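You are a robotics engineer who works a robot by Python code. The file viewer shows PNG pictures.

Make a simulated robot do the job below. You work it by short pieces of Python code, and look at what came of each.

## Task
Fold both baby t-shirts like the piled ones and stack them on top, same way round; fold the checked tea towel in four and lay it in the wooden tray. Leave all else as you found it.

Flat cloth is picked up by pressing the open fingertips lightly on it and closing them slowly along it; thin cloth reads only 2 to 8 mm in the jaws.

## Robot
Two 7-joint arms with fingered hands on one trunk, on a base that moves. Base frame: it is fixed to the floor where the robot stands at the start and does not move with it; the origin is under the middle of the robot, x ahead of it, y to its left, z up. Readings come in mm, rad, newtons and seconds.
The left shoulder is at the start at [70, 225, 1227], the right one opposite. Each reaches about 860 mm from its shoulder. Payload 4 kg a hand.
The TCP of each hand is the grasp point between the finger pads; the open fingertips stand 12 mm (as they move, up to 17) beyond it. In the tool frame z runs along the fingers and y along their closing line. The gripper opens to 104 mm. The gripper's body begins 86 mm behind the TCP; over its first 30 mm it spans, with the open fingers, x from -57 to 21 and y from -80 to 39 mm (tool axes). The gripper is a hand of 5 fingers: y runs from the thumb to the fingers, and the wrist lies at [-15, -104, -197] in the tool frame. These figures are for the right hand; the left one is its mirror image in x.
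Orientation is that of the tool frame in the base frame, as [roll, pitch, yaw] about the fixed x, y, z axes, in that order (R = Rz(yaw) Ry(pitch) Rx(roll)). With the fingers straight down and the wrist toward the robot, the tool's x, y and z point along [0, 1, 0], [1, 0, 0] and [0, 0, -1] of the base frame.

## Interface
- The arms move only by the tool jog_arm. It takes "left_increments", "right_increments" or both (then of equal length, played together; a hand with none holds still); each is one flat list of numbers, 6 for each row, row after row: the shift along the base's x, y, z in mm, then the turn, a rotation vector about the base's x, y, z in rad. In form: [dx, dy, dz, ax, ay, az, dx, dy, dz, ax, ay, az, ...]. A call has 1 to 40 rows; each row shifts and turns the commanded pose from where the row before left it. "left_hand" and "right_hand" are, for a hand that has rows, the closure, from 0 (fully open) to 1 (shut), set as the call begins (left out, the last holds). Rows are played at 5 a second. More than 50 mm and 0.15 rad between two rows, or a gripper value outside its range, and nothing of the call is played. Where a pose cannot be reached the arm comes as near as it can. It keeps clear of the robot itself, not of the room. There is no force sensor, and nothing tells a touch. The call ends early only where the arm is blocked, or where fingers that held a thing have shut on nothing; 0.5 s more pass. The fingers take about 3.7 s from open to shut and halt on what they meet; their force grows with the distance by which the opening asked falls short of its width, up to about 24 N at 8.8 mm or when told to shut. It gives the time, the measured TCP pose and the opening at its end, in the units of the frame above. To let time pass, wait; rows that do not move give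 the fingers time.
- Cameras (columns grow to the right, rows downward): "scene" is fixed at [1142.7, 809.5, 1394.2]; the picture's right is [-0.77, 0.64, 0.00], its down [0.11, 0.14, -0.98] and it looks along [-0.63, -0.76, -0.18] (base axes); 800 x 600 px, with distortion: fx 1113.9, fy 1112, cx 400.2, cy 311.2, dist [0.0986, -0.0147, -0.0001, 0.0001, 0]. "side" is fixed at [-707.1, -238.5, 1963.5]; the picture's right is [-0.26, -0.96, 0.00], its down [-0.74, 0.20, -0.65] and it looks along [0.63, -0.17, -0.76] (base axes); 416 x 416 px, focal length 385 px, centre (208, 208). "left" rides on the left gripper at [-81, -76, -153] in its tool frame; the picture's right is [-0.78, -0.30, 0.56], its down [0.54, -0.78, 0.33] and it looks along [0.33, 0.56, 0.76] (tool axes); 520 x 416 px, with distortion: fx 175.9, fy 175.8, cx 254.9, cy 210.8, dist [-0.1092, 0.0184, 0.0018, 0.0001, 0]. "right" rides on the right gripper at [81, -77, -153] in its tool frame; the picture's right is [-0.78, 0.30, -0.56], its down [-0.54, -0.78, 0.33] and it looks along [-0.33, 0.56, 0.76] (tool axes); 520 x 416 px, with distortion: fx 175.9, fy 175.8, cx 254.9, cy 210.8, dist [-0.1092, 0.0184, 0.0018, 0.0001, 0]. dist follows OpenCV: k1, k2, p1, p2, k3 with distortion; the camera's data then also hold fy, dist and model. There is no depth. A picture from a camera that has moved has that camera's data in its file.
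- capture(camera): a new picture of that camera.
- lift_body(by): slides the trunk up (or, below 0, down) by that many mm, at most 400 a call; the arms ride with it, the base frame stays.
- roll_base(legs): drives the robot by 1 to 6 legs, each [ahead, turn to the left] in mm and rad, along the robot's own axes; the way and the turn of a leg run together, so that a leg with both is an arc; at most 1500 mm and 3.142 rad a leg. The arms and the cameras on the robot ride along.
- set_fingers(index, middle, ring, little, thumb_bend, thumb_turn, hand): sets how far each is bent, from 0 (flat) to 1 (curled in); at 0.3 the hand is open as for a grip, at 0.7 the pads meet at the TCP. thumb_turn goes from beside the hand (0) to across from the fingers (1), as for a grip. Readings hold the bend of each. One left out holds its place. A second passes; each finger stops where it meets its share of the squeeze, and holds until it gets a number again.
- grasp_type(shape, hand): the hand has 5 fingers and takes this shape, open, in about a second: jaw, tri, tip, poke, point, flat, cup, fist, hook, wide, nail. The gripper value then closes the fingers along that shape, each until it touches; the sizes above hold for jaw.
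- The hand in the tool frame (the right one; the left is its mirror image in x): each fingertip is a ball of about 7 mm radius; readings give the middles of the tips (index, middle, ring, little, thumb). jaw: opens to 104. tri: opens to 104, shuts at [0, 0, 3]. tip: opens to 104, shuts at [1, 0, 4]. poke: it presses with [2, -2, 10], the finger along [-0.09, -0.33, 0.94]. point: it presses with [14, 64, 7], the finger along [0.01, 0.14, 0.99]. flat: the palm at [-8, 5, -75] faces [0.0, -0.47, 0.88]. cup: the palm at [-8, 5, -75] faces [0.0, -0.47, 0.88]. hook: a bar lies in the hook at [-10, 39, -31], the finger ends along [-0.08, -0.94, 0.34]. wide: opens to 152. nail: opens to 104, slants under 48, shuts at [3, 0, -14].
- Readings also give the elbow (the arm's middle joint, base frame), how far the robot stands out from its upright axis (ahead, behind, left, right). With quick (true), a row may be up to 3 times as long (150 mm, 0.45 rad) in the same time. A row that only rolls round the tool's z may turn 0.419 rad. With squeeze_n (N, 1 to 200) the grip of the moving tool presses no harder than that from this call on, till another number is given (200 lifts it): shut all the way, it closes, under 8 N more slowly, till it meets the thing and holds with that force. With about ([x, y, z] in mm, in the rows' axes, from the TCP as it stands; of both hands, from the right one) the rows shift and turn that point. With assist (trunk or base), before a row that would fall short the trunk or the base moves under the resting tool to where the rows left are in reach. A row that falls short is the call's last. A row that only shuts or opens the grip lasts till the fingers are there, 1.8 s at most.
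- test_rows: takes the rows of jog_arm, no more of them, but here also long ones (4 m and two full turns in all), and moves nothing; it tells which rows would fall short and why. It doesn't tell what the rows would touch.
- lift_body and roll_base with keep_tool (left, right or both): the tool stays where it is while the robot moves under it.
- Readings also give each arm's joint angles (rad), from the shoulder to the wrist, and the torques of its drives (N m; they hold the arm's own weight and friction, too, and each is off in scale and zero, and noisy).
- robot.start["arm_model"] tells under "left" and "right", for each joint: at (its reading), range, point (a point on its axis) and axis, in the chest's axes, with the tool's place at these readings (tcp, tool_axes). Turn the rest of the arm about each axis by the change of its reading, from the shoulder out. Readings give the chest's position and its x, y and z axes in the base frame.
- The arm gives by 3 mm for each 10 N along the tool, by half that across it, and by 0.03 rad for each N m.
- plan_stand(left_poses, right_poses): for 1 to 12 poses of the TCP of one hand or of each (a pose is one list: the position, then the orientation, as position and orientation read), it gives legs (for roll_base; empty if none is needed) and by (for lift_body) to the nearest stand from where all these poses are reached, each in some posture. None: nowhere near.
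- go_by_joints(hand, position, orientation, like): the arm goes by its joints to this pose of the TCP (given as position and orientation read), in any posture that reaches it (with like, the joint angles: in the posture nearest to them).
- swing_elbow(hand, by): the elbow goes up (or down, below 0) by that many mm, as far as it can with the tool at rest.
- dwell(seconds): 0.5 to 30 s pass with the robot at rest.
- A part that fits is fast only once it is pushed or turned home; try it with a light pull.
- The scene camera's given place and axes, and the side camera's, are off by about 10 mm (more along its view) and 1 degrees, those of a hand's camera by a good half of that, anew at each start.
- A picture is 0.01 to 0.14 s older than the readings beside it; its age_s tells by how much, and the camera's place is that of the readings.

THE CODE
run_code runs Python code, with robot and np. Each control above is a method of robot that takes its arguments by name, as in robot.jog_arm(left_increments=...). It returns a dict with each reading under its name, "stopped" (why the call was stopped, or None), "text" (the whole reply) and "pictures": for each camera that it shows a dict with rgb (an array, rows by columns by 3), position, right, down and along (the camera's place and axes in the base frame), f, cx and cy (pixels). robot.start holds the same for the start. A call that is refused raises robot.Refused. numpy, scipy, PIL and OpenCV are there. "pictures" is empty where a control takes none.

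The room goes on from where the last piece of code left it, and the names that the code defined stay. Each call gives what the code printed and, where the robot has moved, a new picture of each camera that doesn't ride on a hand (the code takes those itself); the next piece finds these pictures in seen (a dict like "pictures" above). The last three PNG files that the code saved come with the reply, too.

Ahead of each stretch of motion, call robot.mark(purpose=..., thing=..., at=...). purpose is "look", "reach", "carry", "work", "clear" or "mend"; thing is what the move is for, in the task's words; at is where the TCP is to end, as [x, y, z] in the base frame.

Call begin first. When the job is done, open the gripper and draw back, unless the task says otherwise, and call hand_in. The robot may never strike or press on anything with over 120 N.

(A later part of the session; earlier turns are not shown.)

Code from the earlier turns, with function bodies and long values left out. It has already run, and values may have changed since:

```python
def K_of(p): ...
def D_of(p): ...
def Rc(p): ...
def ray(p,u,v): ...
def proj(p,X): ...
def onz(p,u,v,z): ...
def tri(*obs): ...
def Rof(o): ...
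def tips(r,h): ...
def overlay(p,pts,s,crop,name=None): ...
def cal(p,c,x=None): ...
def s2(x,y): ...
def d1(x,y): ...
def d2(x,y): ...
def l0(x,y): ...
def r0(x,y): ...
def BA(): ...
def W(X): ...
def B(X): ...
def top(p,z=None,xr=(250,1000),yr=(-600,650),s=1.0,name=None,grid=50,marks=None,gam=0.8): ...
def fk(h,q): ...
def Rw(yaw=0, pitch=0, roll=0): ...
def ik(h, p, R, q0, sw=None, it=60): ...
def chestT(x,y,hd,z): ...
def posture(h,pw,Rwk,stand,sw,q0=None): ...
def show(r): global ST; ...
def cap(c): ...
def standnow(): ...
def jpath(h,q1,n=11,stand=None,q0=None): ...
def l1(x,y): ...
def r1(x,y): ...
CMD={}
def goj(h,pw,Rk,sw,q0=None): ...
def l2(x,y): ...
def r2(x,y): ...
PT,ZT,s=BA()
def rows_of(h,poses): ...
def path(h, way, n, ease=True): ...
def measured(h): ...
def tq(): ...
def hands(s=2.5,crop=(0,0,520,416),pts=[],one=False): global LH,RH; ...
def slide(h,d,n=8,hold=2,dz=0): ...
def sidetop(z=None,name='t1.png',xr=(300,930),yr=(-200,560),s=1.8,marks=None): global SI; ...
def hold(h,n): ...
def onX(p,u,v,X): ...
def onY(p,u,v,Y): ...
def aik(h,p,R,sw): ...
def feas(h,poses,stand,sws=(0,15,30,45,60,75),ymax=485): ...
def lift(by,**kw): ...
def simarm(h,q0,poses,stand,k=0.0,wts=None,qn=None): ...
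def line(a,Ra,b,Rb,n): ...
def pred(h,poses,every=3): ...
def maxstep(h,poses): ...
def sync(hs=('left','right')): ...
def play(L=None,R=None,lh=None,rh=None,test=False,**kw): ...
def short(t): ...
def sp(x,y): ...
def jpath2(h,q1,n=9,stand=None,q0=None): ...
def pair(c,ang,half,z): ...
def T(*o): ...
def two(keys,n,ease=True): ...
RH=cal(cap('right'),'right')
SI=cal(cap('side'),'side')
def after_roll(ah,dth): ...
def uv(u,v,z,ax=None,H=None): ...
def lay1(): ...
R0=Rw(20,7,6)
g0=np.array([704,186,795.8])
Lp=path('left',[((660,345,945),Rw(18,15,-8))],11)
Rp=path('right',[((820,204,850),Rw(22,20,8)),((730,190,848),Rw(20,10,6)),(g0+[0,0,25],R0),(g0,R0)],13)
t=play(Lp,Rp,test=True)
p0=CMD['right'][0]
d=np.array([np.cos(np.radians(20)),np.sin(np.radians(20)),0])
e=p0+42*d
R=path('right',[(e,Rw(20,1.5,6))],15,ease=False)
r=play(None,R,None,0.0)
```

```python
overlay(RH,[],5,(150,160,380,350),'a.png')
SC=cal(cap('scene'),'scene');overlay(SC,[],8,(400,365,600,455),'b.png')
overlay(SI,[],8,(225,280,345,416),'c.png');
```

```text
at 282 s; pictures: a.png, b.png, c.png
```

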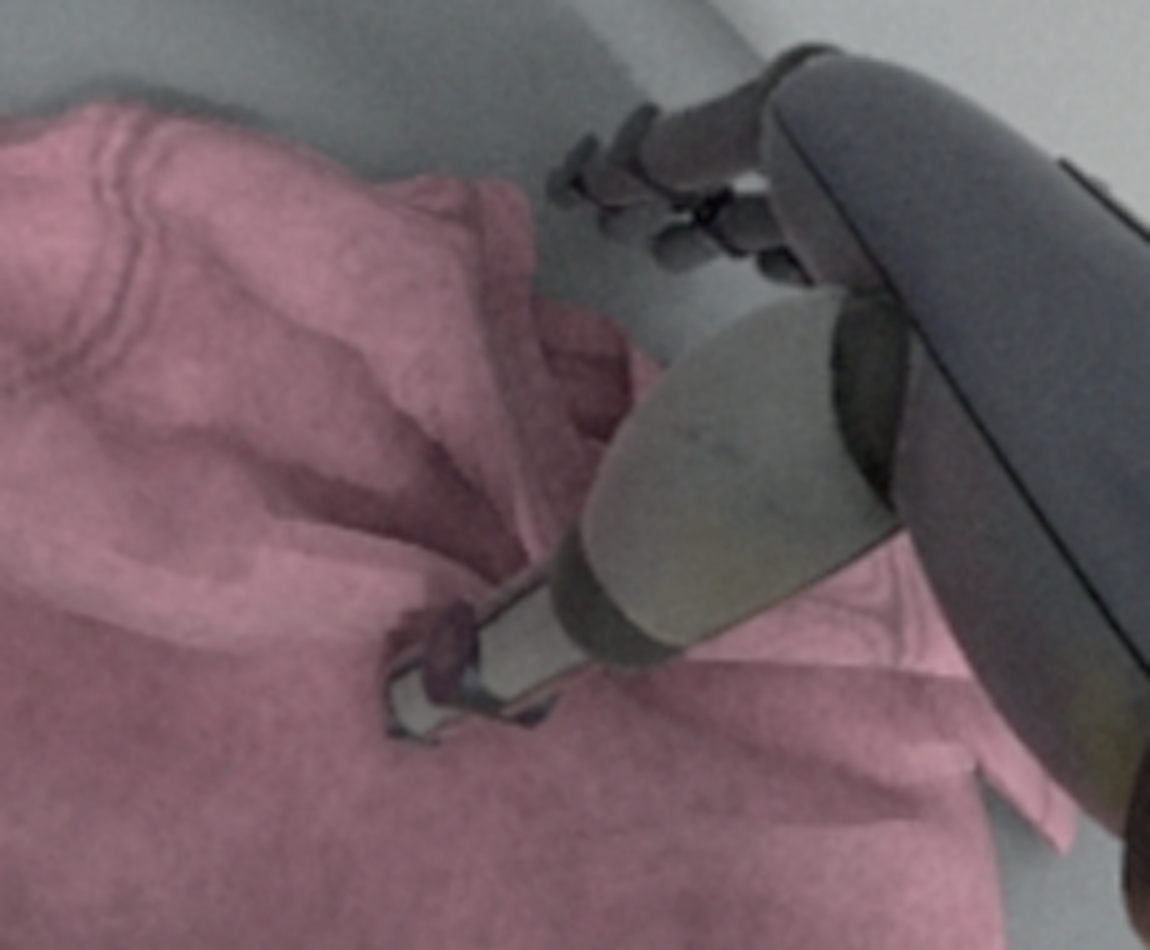

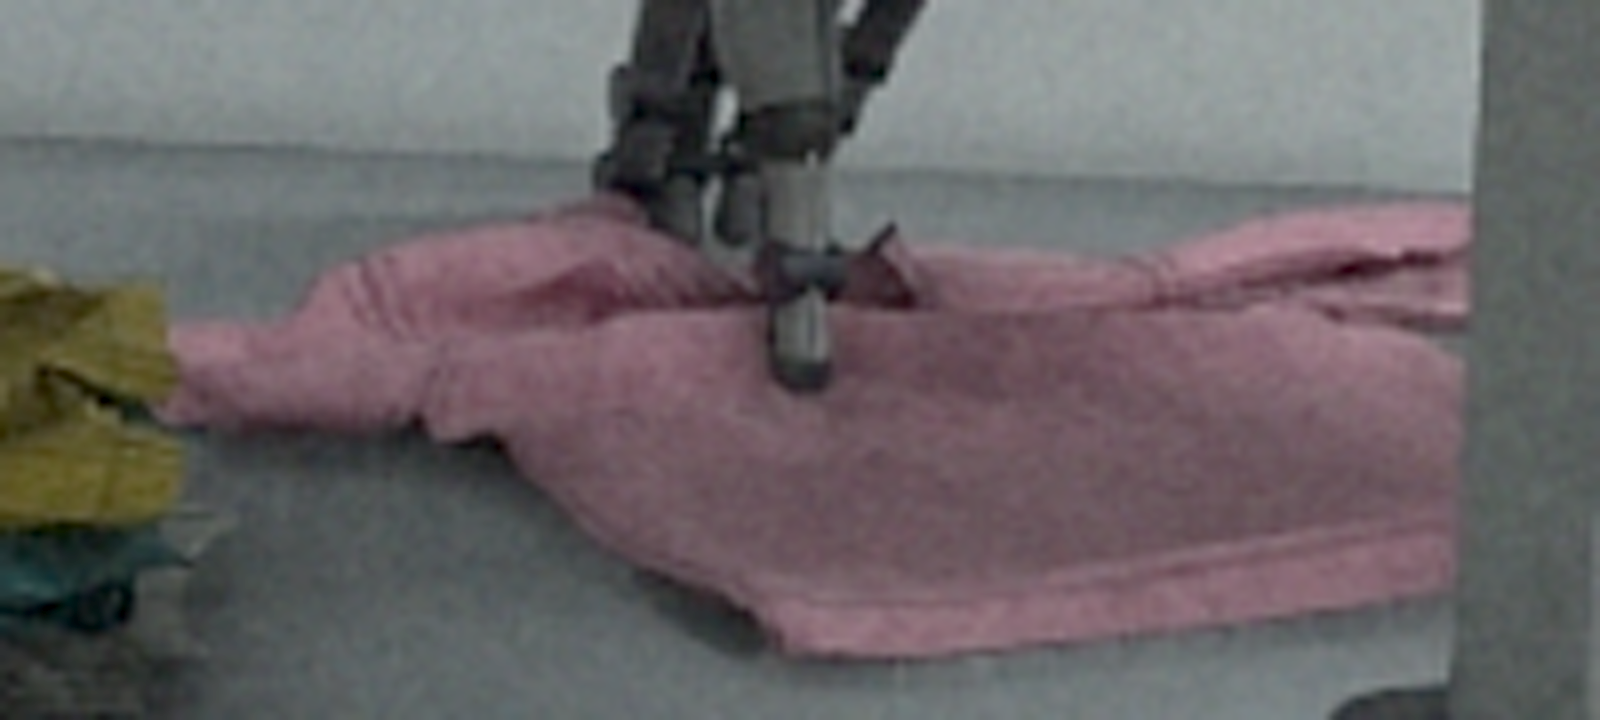

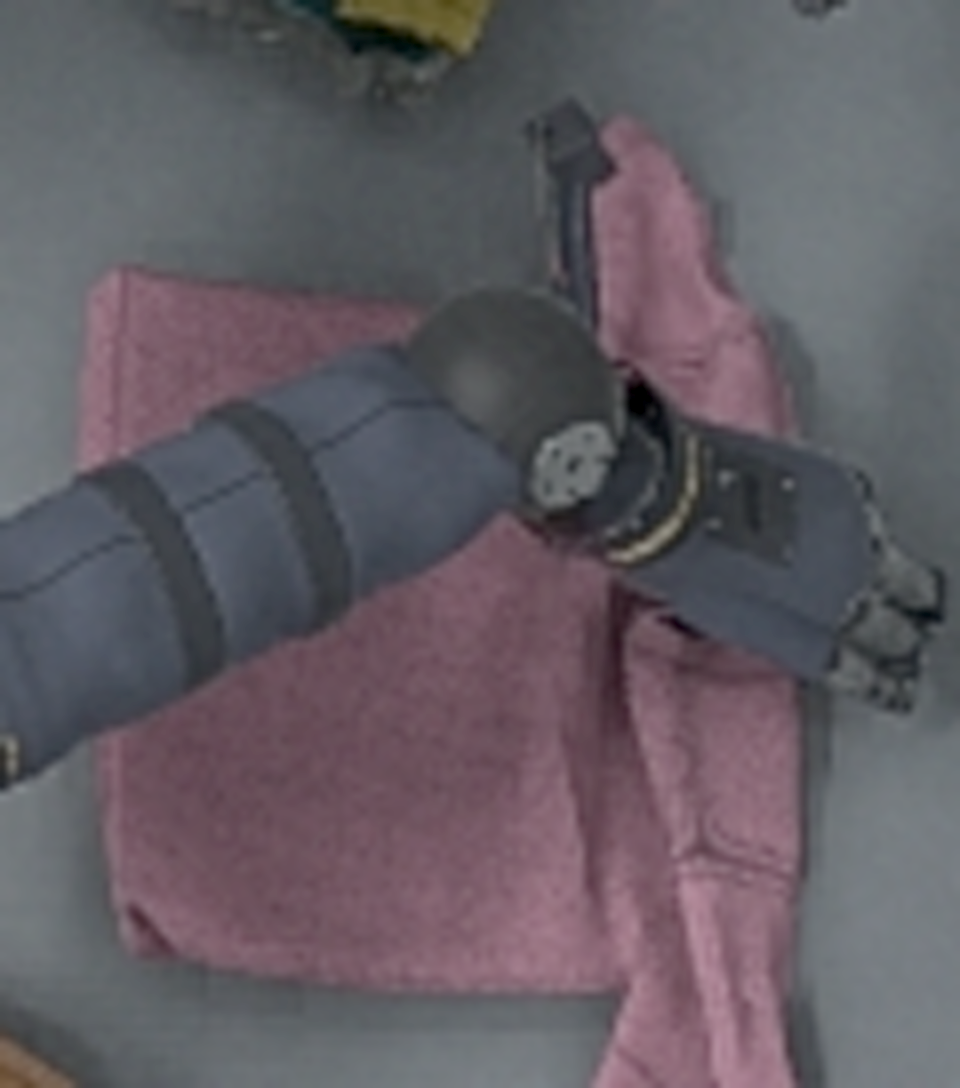

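```python
e=np.array([706,122,812.])
R=path('right',[((741,197,822),Rw(20,3,6)),((722,155,836),Rw(23,5,6)),(e,Rw(25,7,6))],14)
print(maxstep('right',R));print(play(None,R,test=True)[:200])
robot.mark(purpose='reach',thing='pink baby t-shirt',at=B(e).tolist())
r=play(None,R[:3],None,0.0)
r=play(None,R[3:]+[R[-1]]*2,None,0.81);print(W(tips(r,'right')).round(1))
hands(2.2)
sidetop(xr=(430,930),yr=(-120,420),s=2.0);
```

```text
(np.float64(12.9), np.float64(0.014))
every row is in reach
right fingertips at the last pose, as now bent (base frame): [[-432.0, -636.0, 817.0], [-448.0, -633.0, 814.0], [-464.0, -627.0, 817.0], [-479.0, -617.0, 835.0], [-397.0, -525.0, 804.0]]
every row is in reach
right fingertips at the last pose, as now bent (base frame): [[-432.0, -636.0, 817.0], [-448.0, -633.0, 814.0], [-464.0, -627.0, 817.0], [-479.0, -617.0, 835.0], [-397.0, -525.0,
t 285.4 stopped None
left W [659.8 344.7 945.6] yaw/pitch/roll [18.2 14.9 -8. ] open 36.3 elbow [ 232.  474. 1041.] q [ 0.55  0.49 -0.8   1.82  0.15 -1.12  0.92]
right W [741. 198. 817.] yaw/pitch/roll [20.1  2.5  6. ] open 97.2 elbow [ 479. -134. 1027.] q [ 0.6   0.24 -0.85  1.29  0.17 -0.98  0.84]
chest [ 133.7   48.  1287.9] 19.8 base [133.3  49. ] 19.7
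left err [-0.2 -0.3  0.6] [-0.   0.1  0.2] tipsW z [948.9 946.9 948.  959.  936.3]
right err [-1.1 -0.5  0.4] [-0.   0.1  0.1] tipsW z [817.3 815.1 816.5 835.3 813.6]
t 288.2 stopped None
left W [659.9 344.8 945.4] yaw/pitch/roll [18.2 14.9 -8. ] open 36.3 elbow [ 232.  474. 1041.] q [ 0.55  0.49 -0.8   1.82  0.15 -1.12  0.92]
right W [705.3 121.5 812.2] yaw/pitch/roll [24.7  6.9  6.2] open 21.6 elbow [ 448. -231. 1020.] q [ 0.41  0.49 -0.84  1.6   0.17 -0.89  0.85]
chest [ 133.8   48.1 1287.8] 19.8 base [133.3  49. ] 19.7
left err [-0.1 -0.2  0.4] [-0.   0.1  0.2] tipsW z [948.7 946.7 947.8 958.8 936.1]
right err [-0.7 -0.5  0.2] [ 0.1  0.1 -0.3] tipsW z [810.5 808.3 811.3 822.2 806.9]
[[718.8 134.6 810.5]
 [725.8 119.  808.3]
 [732.8 104.5 811.3]
 [740.3  89.  822.2]
 [689.4 114.8 806.9]]
at 288 s; pictures: scene, side, left.png, right.png, t1.png
```

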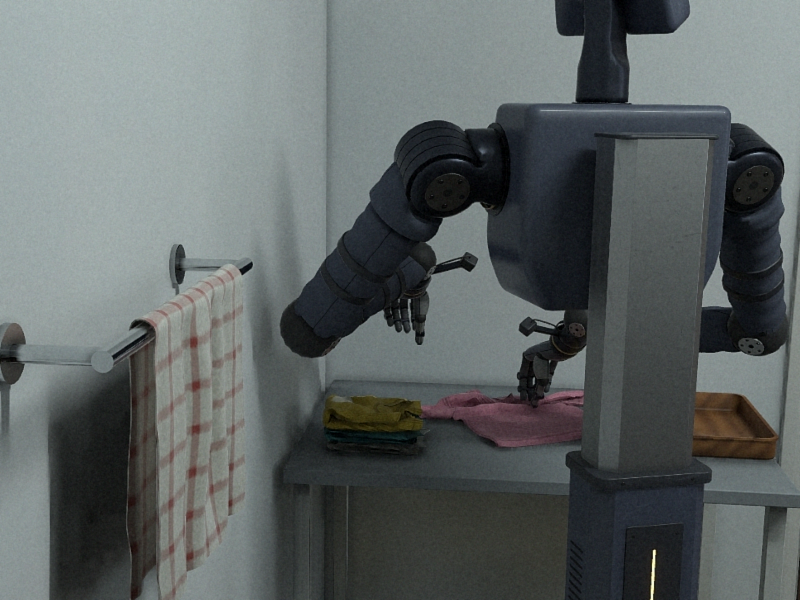

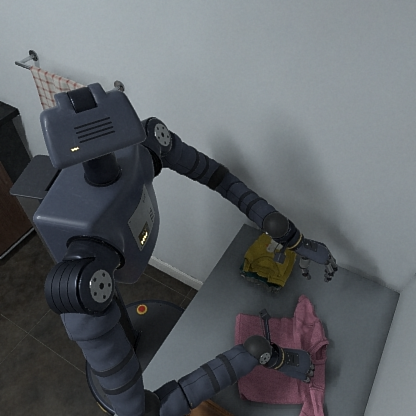

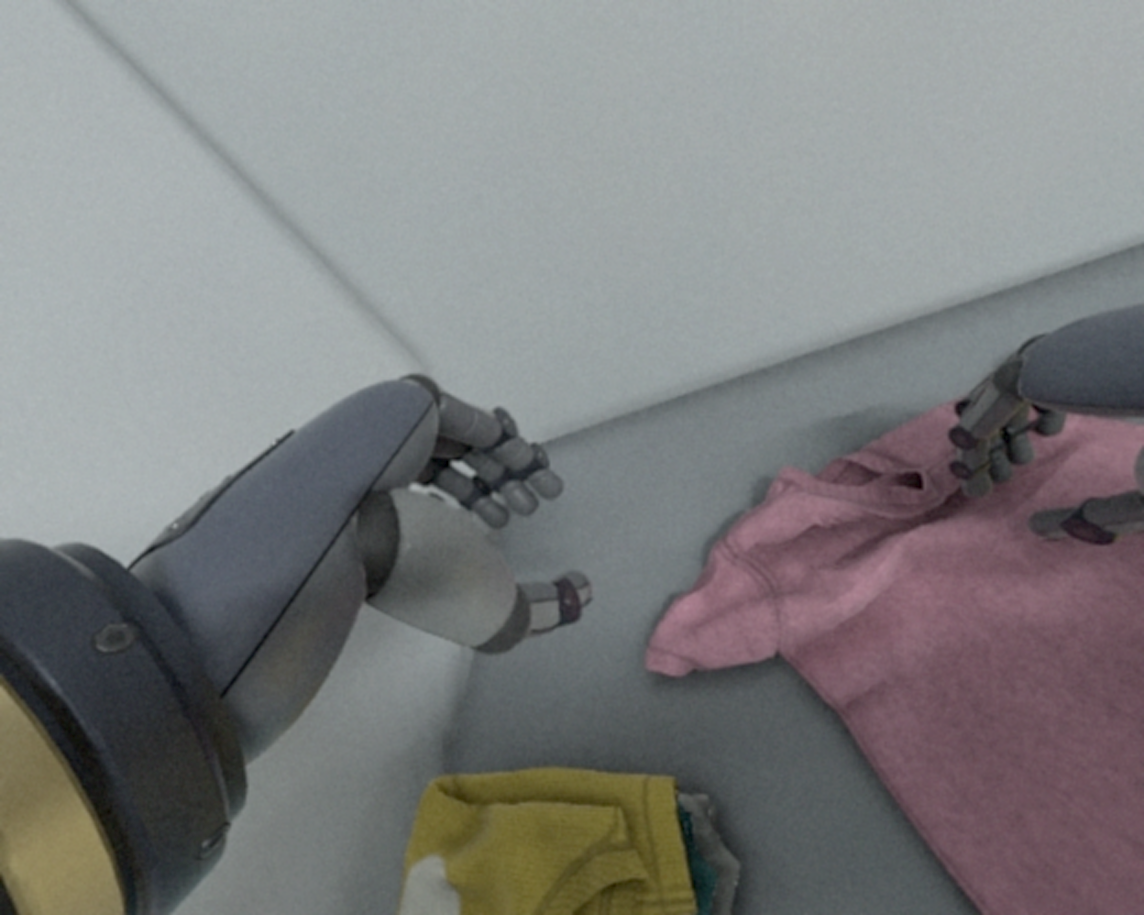

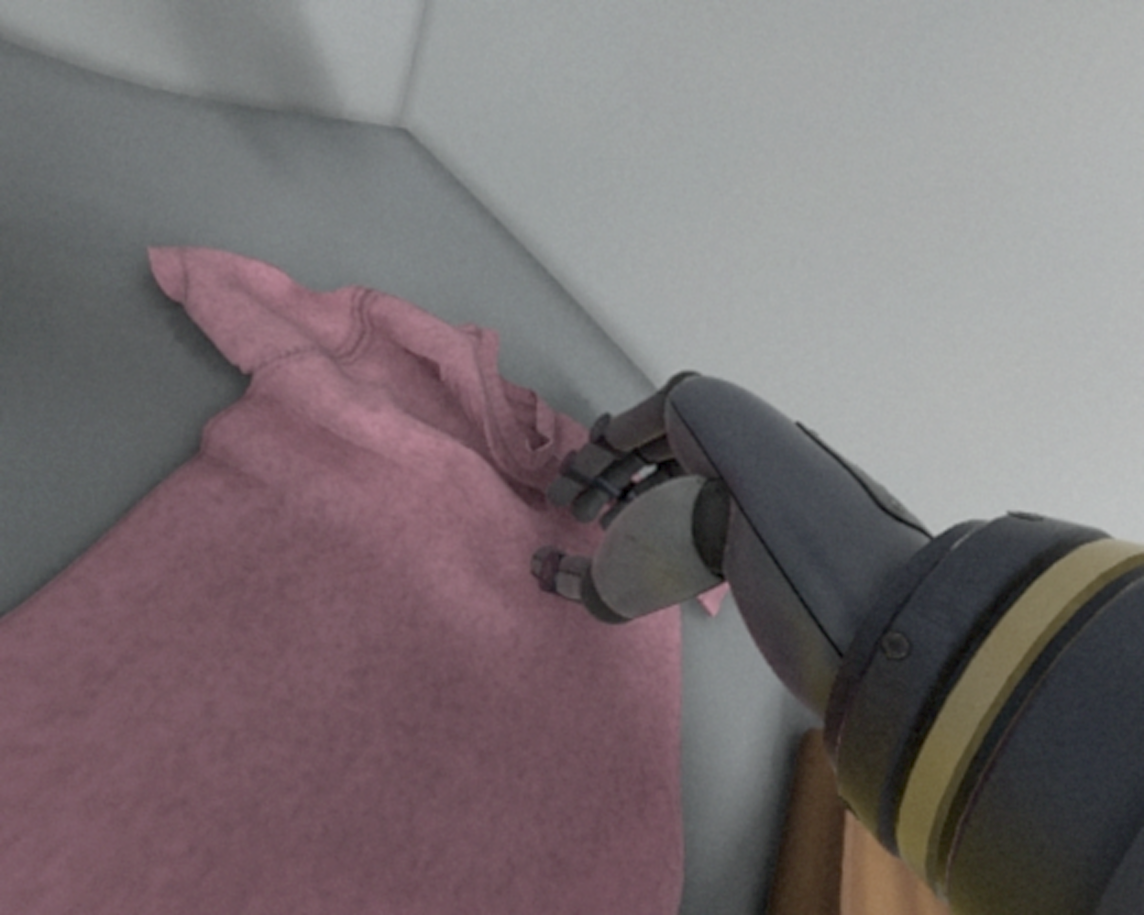

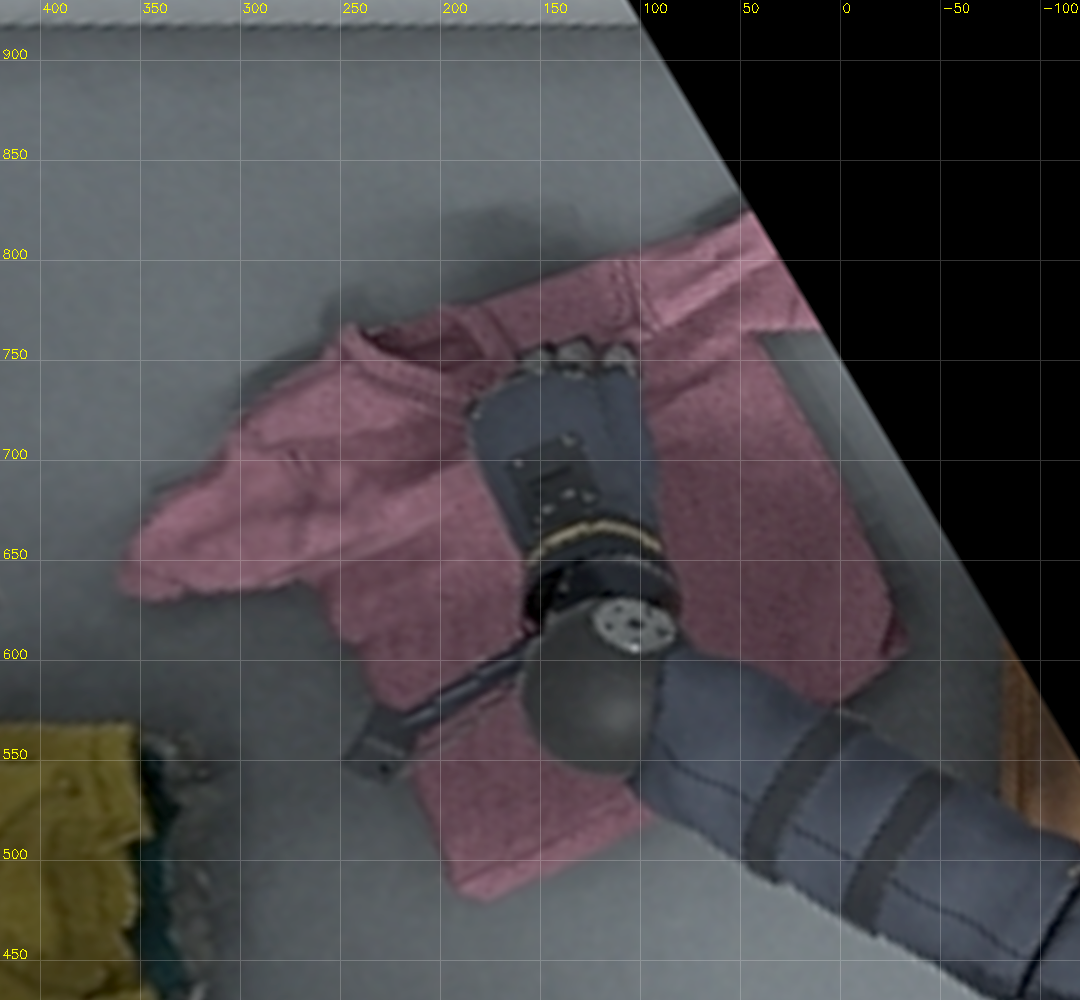

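```python
p0=np.array([702,128,794.6]);d=np.array([np.cos(np.radians(25)),np.sin(np.radians(25)),0])
robot.mark(purpose='work',thing='pink baby t-shirt',at=B(p0+42*d).tolist())
r=play(None,path('right',[(p0,Rw(25,7,6))],4),None,0.81);print(W(tips(r,'right')).round(1))
e=p0+42*d;e[2]=793.3
R=path('right',[(e,Rw(25,2.5,6))],15,ease=False)
r=play(None,R,None,0.0);print(W(tips(r,'right')).round(1))
hands(2.2)
sidetop(xr=(430,930),yr=(-120,420),s=2.0);
```

```text
t 289.3 stopped None
left W [659.8 344.7 945.6] yaw/pitch/roll [18.2 14.9 -8. ] open 36.3 elbow [ 232.  474. 1041.] q [ 0.55  0.49 -0.8   1.82  0.15 -1.12  0.92]
right W [701.1 127.3 795. ] yaw/pitch/roll [24.7  6.8  6.2] open 21.6 elbow [ 442. -222. 1014.] q [ 0.39  0.46 -0.84  1.55  0.13 -0.85  0.86]
chest [ 133.5   48.  1287.8] 19.8 base [133.3  49. ] 19.7
left err [-0.2 -0.3  0.6] [-0.   0.1  0.2] tipsW z [948.9 946.9 948.  959.  936.3]
right err [-0.9 -0.7  0.4] [ 0.1  0.2 -0.3] tipsW z [793.2 791.1 794.1 804.9 789.8]
[[714.6 140.4 793.2]
 [721.6 124.8 791.1]
 [728.6 110.4 794.1]
 [736.1  94.8 804.9]
 [685.1 120.6 789.8]]
t 292.9 stopped None
left W [660.  344.8 945.4] yaw/pitch/roll [18.2 14.9 -8. ] open 36.3 elbow [ 232.  474. 1041.] q [ 0.55  0.49 -0.8   1.82  0.15 -1.12  0.92]
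right W [739.1 144.5 793.5] yaw/pitch/roll [25.3  2.3  6.3] open 97.6 elbow [ 475. -187. 1028.] q [ 0.54  0.39 -0.86  1.35  0.3  -0.86  0.73]
chest [ 133.9   48.1 1287.8] 19.8 base [133.3  49. ] 19.7
left err [-0.  -0.2  0.4] [-0.   0.1  0.2] tipsW z [948.7 946.7 947.8 958.8 936.1]
right err [-1.  -1.3  0.2] [0.2 0.3 0.3] tipsW z [793.1 791.  792.7 809.9 788.9]
[[788.7 175.6 793.1]
 [797.3 160.6 791. ]
 [804.6 146.2 792.7]
 [810.3 129.5 809.9]
 [685.2 120.1 788.9]]
at 293 s; pictures: scene, side, left.png, right.png, t1.png
```

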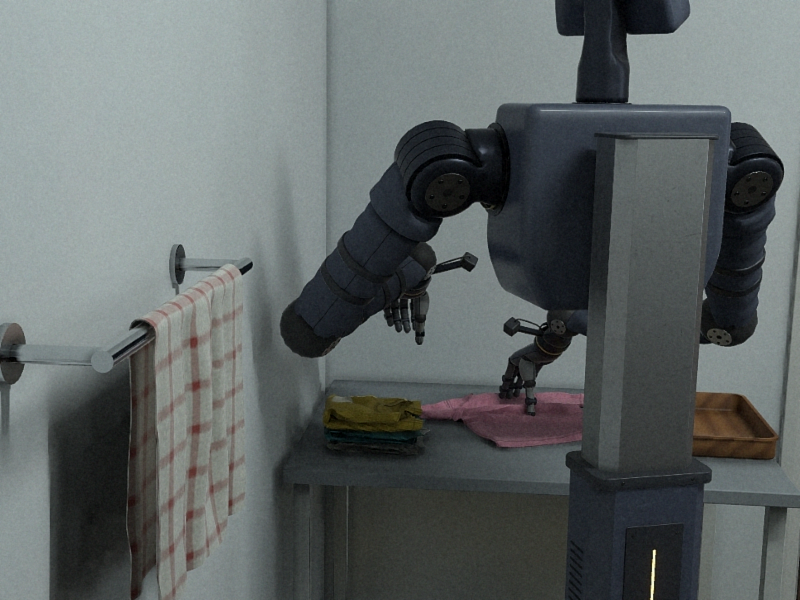

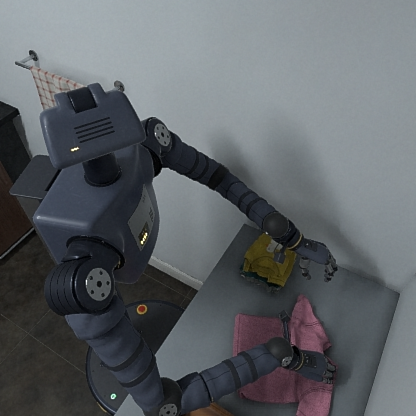

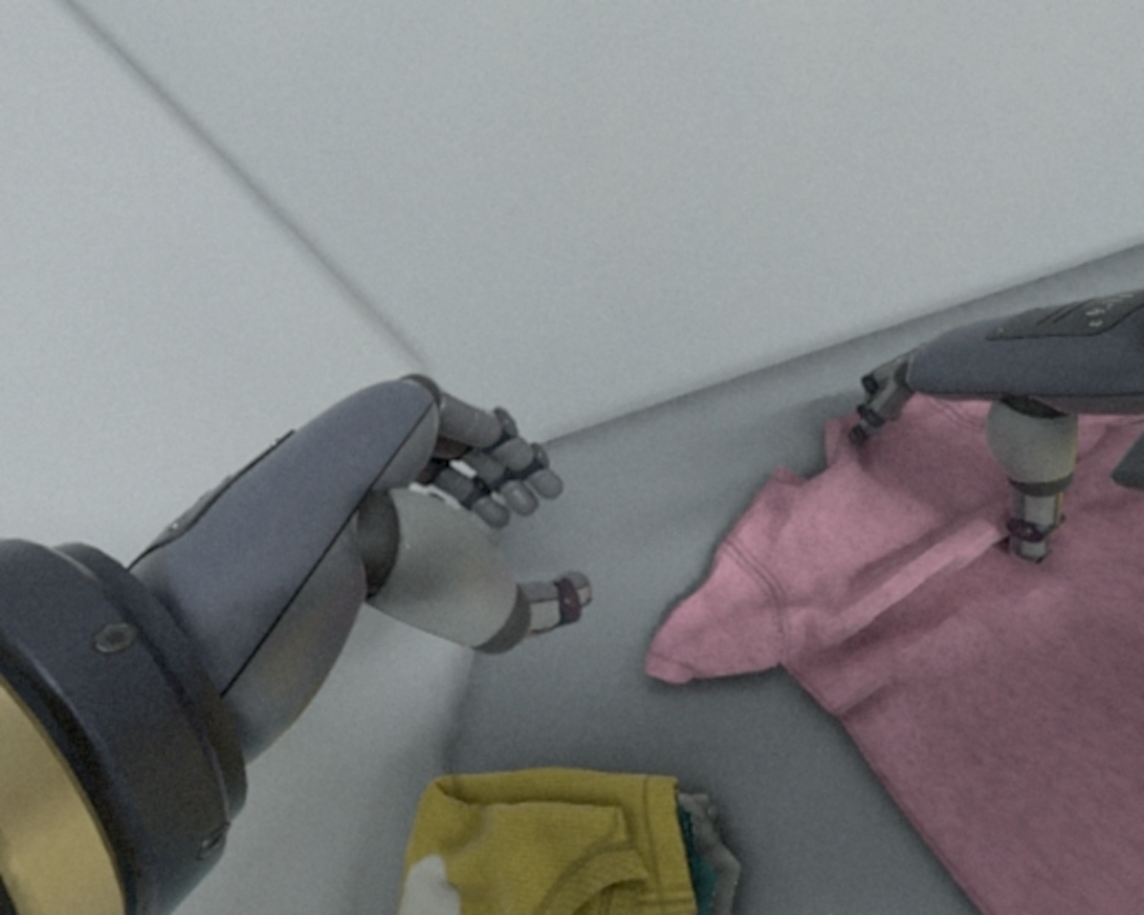

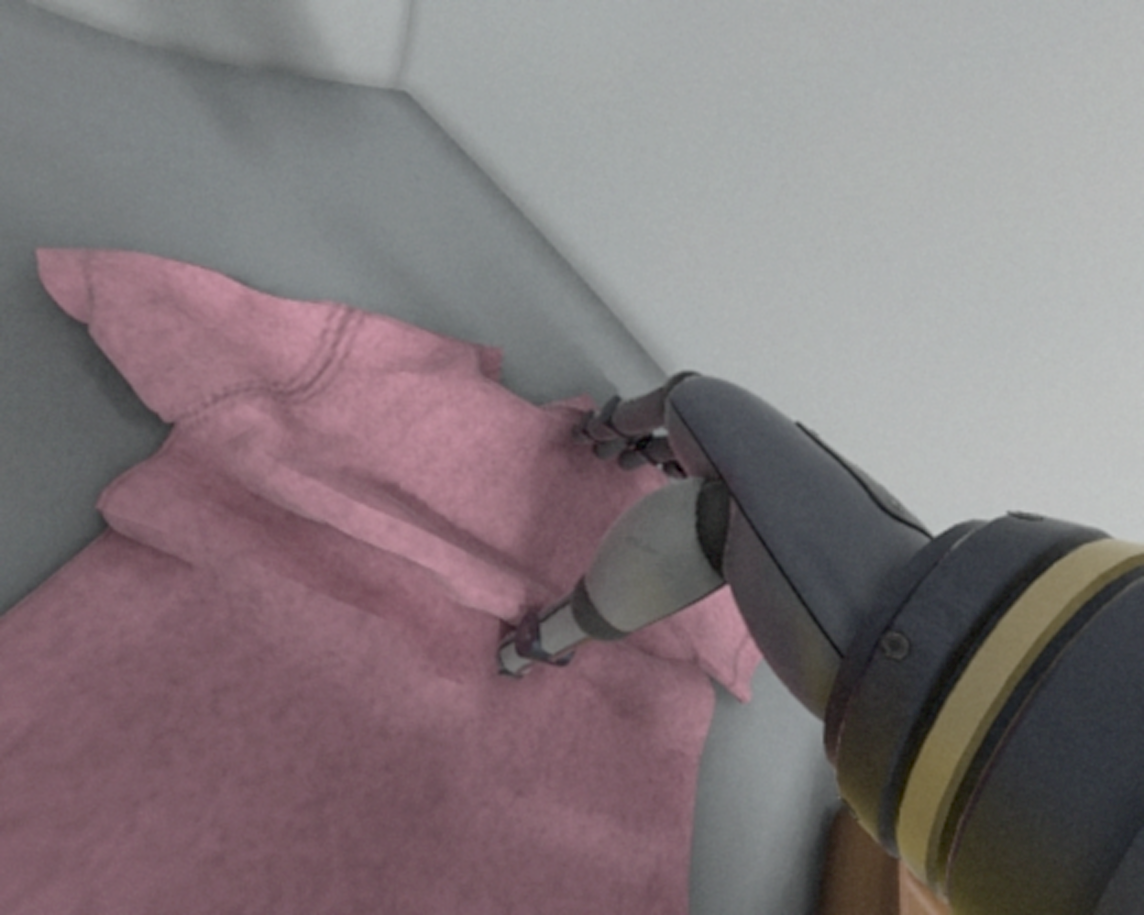

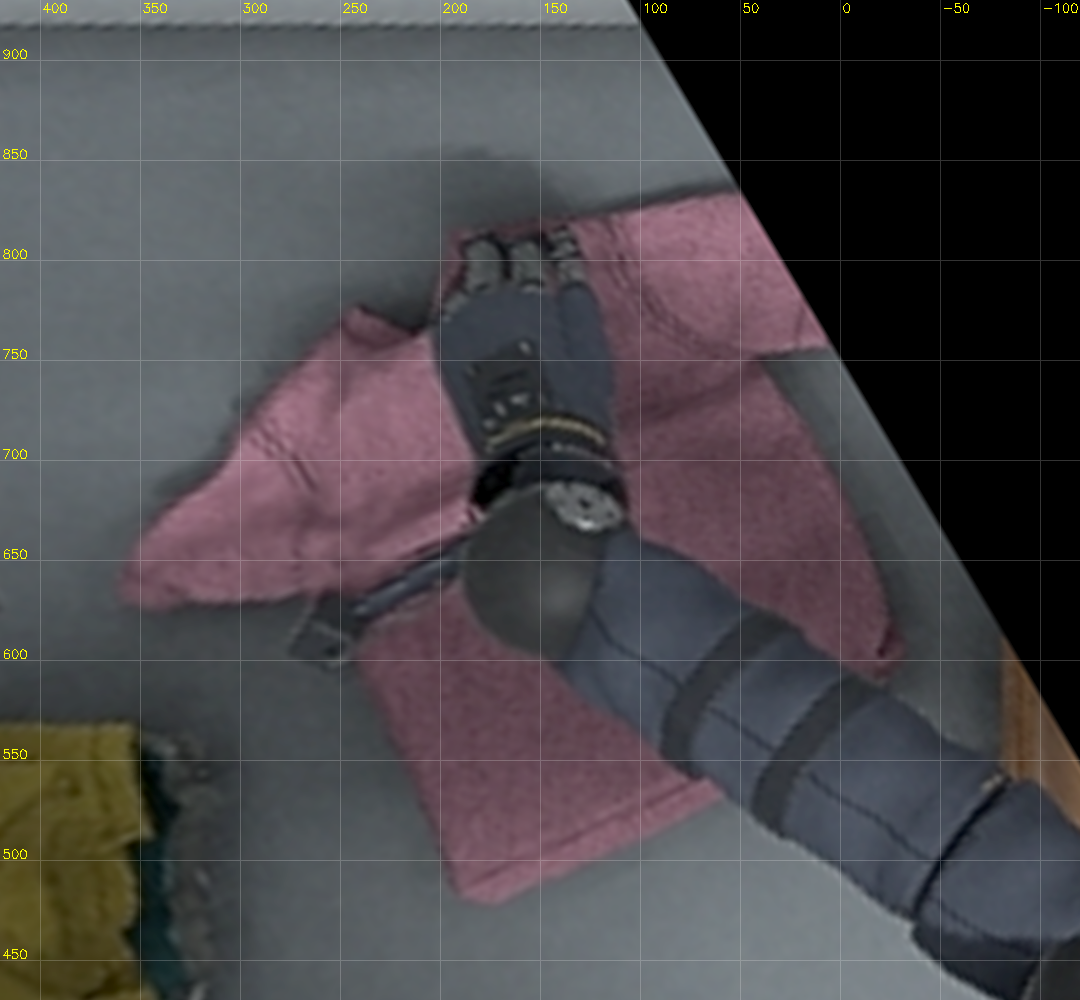

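```python
p0=CMD['right'][0].copy();d=np.array([np.cos(np.radians(25)),np.sin(np.radians(25)),0])
tl=np.array(ST['right_fingertips'])
def tipz(p,R,tl): return (p+tl@R.T).round(1)
R1=Rw(25,-5,6)
p1=p0.copy();p1[2]+=789.6-tipz(p0,R1,tl)[1,2]
p2=p1+26*d
print(tipz(p1,R1,tl),tipz(p2,R1,tl))
R=path('right',[(p1,R1)],3,ease=False)
sv=CMD['right'];CMD['right']=R[-1];R+=path('right',[(p2,R1)],6);CMD['right']=sv
print(play(None,R,test=True)[:60])
robot.mark(purpose='work',thing='pink baby t-shirt',at=B(p2).tolist())
r=play(None,R,None,0.0);print(W(tips(r,'right')).round(1))
hands(2.2)
sidetop(xr=(430,930),yr=(-120,420),s=2.0);
```

```text
[[789.4 176.4 791.8]
 [797.6 161.2 789.6]
 [805.1 146.9 791.3]
 [812.7 131.1 808.7]
 [685.9 121.6 802.6]] [[812.9 187.4 791.8]
 [821.2 172.1 789.6]
 [828.6 157.9 791.3]
 [836.2 142.1 808.7]
 [709.5 132.6 802.6]]
every row is in reach
right fingertips at the last pose, as now bent (base frame): [[-449.0, -702.0, 792.0], [-465.0, -697.0, 789.0], [-481.0, -692.0, 792.0], [-498.0, -685.0, 809.0], [-413.0, -590.0, 803.0]]
every row is in reach
right fingertips at the last pose, as 
t 295.1 stopped None
left W [659.9 344.8 945.5] yaw/pitch/roll [18.2 14.9 -8. ] open 36.3 elbow [ 232.  474. 1041.] q [ 0.55  0.49 -0.8   1.82  0.15 -1.12  0.92]
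right W [763.5 155.9 799.5] yaw/pitch/roll [25.2 -4.7  6.2] open 103.7 elbow [ 504. -152. 1050.] q [ 0.69  0.32 -0.89  1.15  0.49 -0.93  0.61]
chest [ 133.7   48.  1288.3] 19.8 base [133.3  49. ] 19.7
left err [-0.1 -0.2  0.5] [-0.   0.1  0.2] tipsW z [948.8 946.8 947.9 958.9 936.2]
right err [-0.1 -0.8 -0.1] [ 0.3 -0.2  0.2] tipsW z [792.  789.8 791.4 808.8 801.8]
[[812.8 186.8 792. ]
 [821.1 171.6 789.8]
 [828.6 157.4 791.4]
 [836.2 141.5 808.8]
 [709.4 130.8 801.8]]
at 295 s; pictures: scene, side, left.png, right.png, t1.png
```

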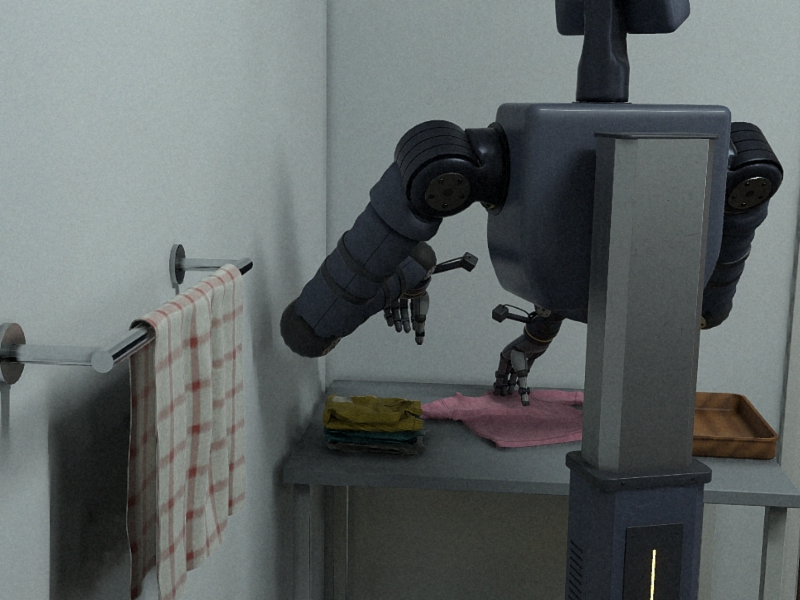

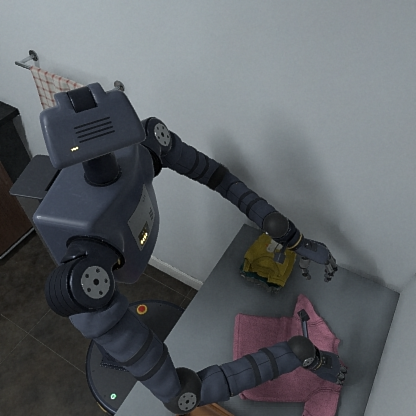

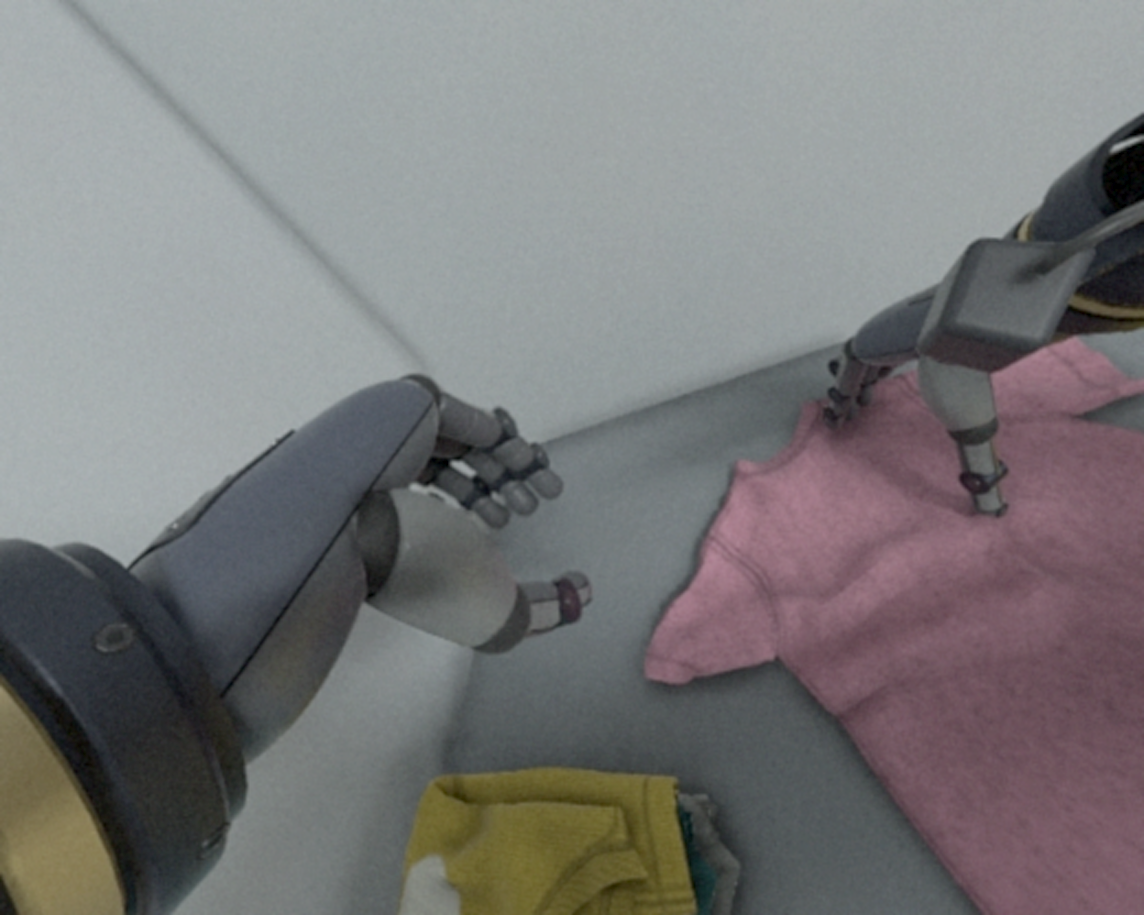

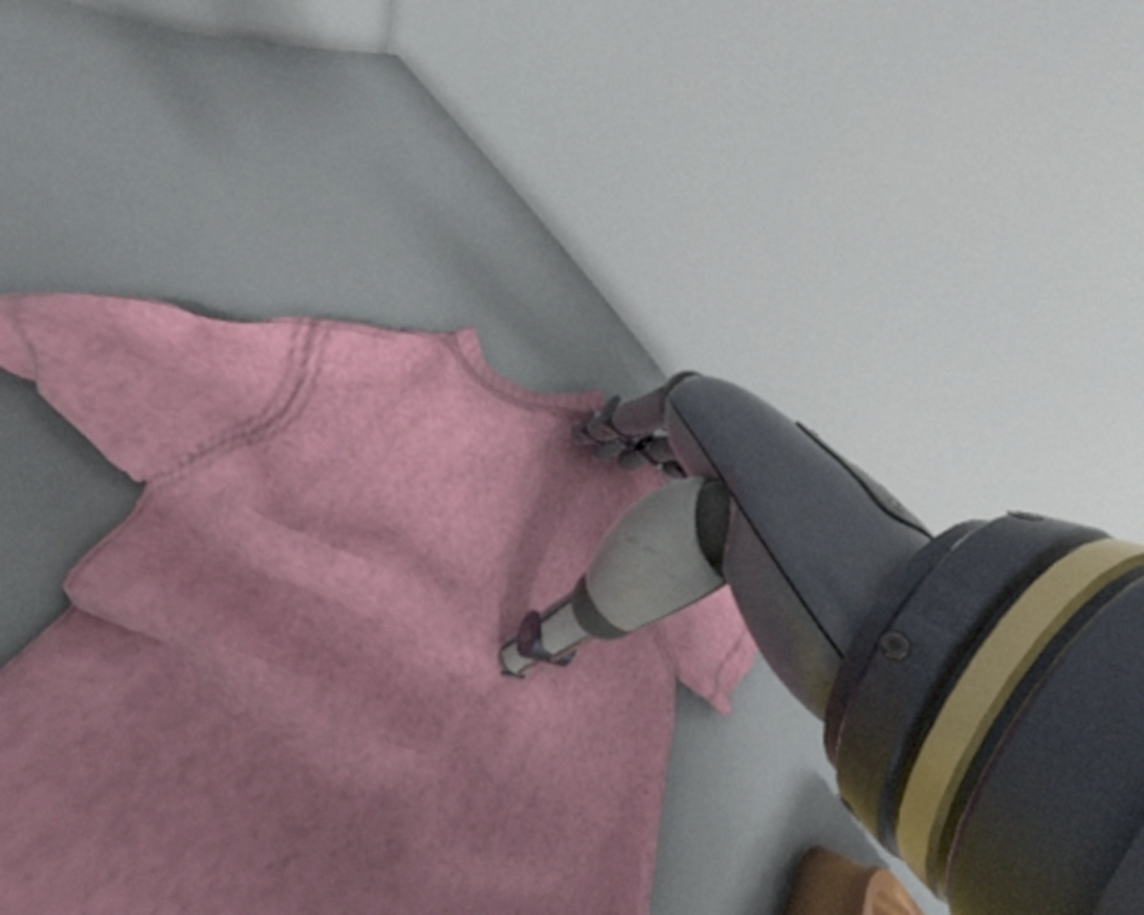

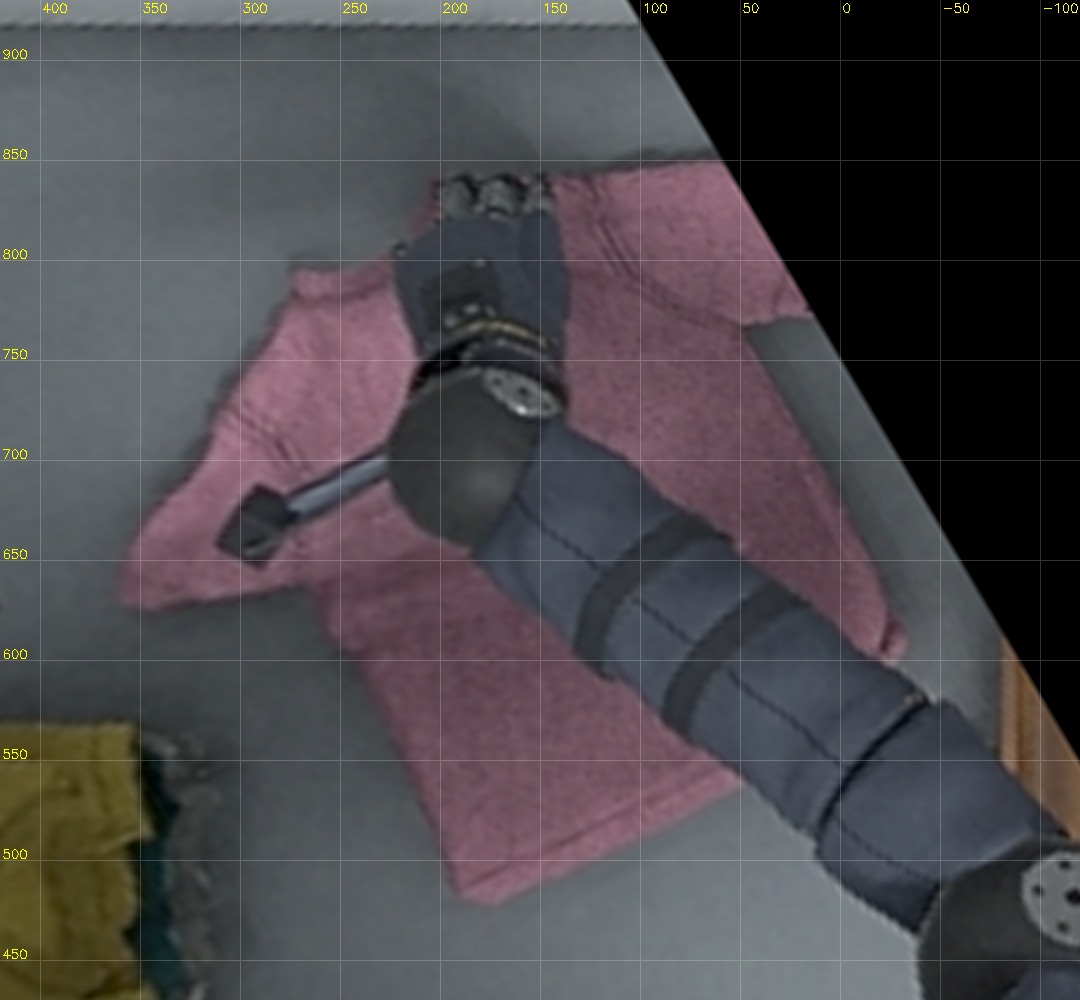

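```python
AX=30;H0=(540,77)
def UV(p):
    a=np.radians(AX);d=np.array(p[:2])-H0
    return np.array([d[0]*np.cos(a)+d[1]*np.sin(a),-d[0]*np.sin(a)+d[1]*np.cos(a)]).round(1)
st=standnow();print(st)
for st_ in [st,(133,49,0,1288),(160,100,0,1288),(160,100,-15,1288)]:
  print('stand',st_)
  for nm,h,yaws,pts in [('L sleeve','left',(30,0,-20,-40,-60),[(235,190,795),(235,72,900),(235,-45,805)]),
                      ('L hem','right',(30,60,80,100,120),[(25,115,795),(25,72,840),(25,25,800)]),
                      ('R sleeve','right',(30,60,80,100,120),[(235,-190,795),(235,-72,900),(235,45,805)]),
                      ('R hem','left',(30,0,-20,-40,-60),[(25,-115,795),(25,-72,840),(25,-25,800)])]:
    for y in yaws:
        print(nm,h,y,feas(h,[(uv(*p),Rw(y,5,0)) for p in pts],st_))
```

```text
(np.float64(133.72393854319392), np.float64(48.04995588443443), np.float64(19.790811019491862), np.float64(1288.3))
stand (np.float64(133.72393854319392), np.float64(48.04995588443443), np.float64(19.790811019491862), np.float64(1288.3))
L sleeve left 30 XXXXXX oXXXXX ....oo
L sleeve left 0 XXXXXw XXXXXX .oXXXX
L sleeve left -20 XXXXXw XXXXXX ooXXXX
L sleeve left -40 XXXXXw XXXXXX ooXXXX
L sleeve left -60 XXXXXX XXXXXX ......
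L hem right 30 oXXXXX XXXXXX XXXXXX
L hem right 60 XXXXXX XXXXXX XXXXXX
L hem right 80 XXXXXX XXXXXX XXXXXX
L hem right 100 XXXXXX XXXXXX XXXXXX
L hem right 120 XXXXXX XXXXXX XXXXXX
R sleeve right 30 XXXXXX XXXXXX XXXXXX
R sleeve right 60 XXXXXX XXXXXX XXXXXX
R sleeve right 80 XXXXXX XXXXXX XXXXXX
R sleeve right 100 ...... XXXXXX XXXXXX
R sleeve right 120 ...... XXXXXX ......
R hem left 30 ...... ...ooX ..oXXX
R hem left 0 ...oXX ..oXXX .oXXXX
R hem left -20 ..oXXX .oXXXX .XXXXX
R hem left -40 .ooXXX .oXXXX oXXXXX
R hem left -60 .ooXXX .oXXXX oXXXXX
stand (133, 49, 0, 1288)
L sleeve left 30 XXXXww XXXXXX XXXXXX
L sleeve left 0 XXXXww XXXXXw XXXXXX
L sleeve left -20 XXXwww XXXXww XXXXXX
L sleeve left -40 XXXwww XXXXww XXXXXX
L sleeve left -60 XXXwww XXXXww XXXXXX
L hem right 30 .oXXXX oXXXXX oXXXXX
L hem right 60 oXXXXX oXXXXX XXXXXX
L hem right 80 oXXXXX oXXXXX XXXXXX
L hem right 100 oXXXXX oXXXXX XXXXXX
L hem right 120 .oXXXX oXXXXX oXXXXX
R sleeve right 30 XXXXXX oXXXXX ..ooXX
R sleeve right 60 ...... oXXXXX ..ooXX
R sleeve right 80 ...... oXXXXX ......
R sleeve right 100 ...... ...... ......
R sleeve right 120 ...... ...... ......
R hem left 30 .ooXXX .oXXXX oXXXXX
R hem left 0 .XXXXX oXXXXX oXXXXX
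R hem left -20 oXXXXX oXXXXX XXXXXX
R hem left -40 oXXXXX XXXXXX XXXXXX
R hem left -60 XXXXXX XXXXXX XXXXXX
stand (160, 100, 0, 1288)
L sleeve left 30 XXXXww XXXXXX oXXXXX
L sleeve left 0 XXXwww XXXXww XXXXXX
L sleeve left -20 XXwwww XXXwww XXXXXX
L sleeve left -40 XXwwww XXXwww XXXXXX
L sleeve left -60 XXwwww XXXwww XXXXXX
L hem right 30 oXXXXX oXXXXX XXXXXX
L hem right 60 oXXXXX XXXXXX XXXXXX
L hem right 80 oXXXXX XXXXXX XXXXXX
L hem right 100 oXXXXX XXXXXX XXXXXX
L hem right 120 oXXXXX oXXXXX XXXXXX
R sleeve right 30 XXXXXX XXXXXX .oXXXX
R sleeve right 60 XXXXXX XXXXXX oXXXXX
R sleeve right 80 ...... XXXXXX ooXXXX
R sleeve right 100 ...... XXXXXX ......
R sleeve right 120 ...... ...... ......
R hem left 30 ...oXX ..oXXX .oXXXX
R hem left 0 .oXXXX .oXXXX oXXXXX
R hem left -20 .oXXXX oXXXXX oXXXXX
R hem left -40 oXXXXX oXXXXX XXXXXX
R hem left -60 oXXXXX oXXXXX XXXXXX
stand (160, 100, -15, 1288)
L sleeve left 30 XXXwww XXXXXw XXXXXX
L sleeve left 0 XXwwww XXXwww XXXXXX
L sleeve left -20 XXwwww XXXwww XXXXXX
L sleeve left -40 XXwwww XXXwww XXXXXX
L sleeve left -60 XXwwww XXXwww XXXXXX
L hem right 30 .oXXXX .XXXXX oXXXXX
L hem right 60 .XXXXX oXXXXX oXXXXX
L hem right 80 .oXXXX oXXXXX oXXXXX
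L hem right 100 .oXXXX .XXXXX oXXXXX
L hem right 120 .ooXXX .oXXXX .oXXXX
R sleeve right 30 ...... .ooXXX .....o
R sleeve right 60 ...... .ooXXX ......
R sleeve right 80 ...... ...... ......
R sleeve right 100 ...... ...... ......
R sleeve right 120 ...... ...... ......
R hem left 30 .oXXXX oXXXoo oXXXXo
R hem left 0 oXXXXX oXXXXX XXXXXX
R hem left -20 oXXXXX XXXXXX XXXXXX
R hem left -40 XXXXXX XXXXXX XXXXXX
R hem left -60 XXXXXX XXXXXX XXXXXX
at 295 s; pictures: none, as the robot has not moved
```

```python
top(LH,ZT+6,xr=(430,930),yr=(-120,420),s=2.0,name='a.png');top(RH,ZT+6,xr=(430,930),yr=(-120,420),s=2.0,name='b.png')
SC=cal(cap('scene'),'scene');overlay(SC,[],8,(400,365,600,455),'c.png');
```

```text
at 295 s; pictures: a.png, b.png, c.png
```

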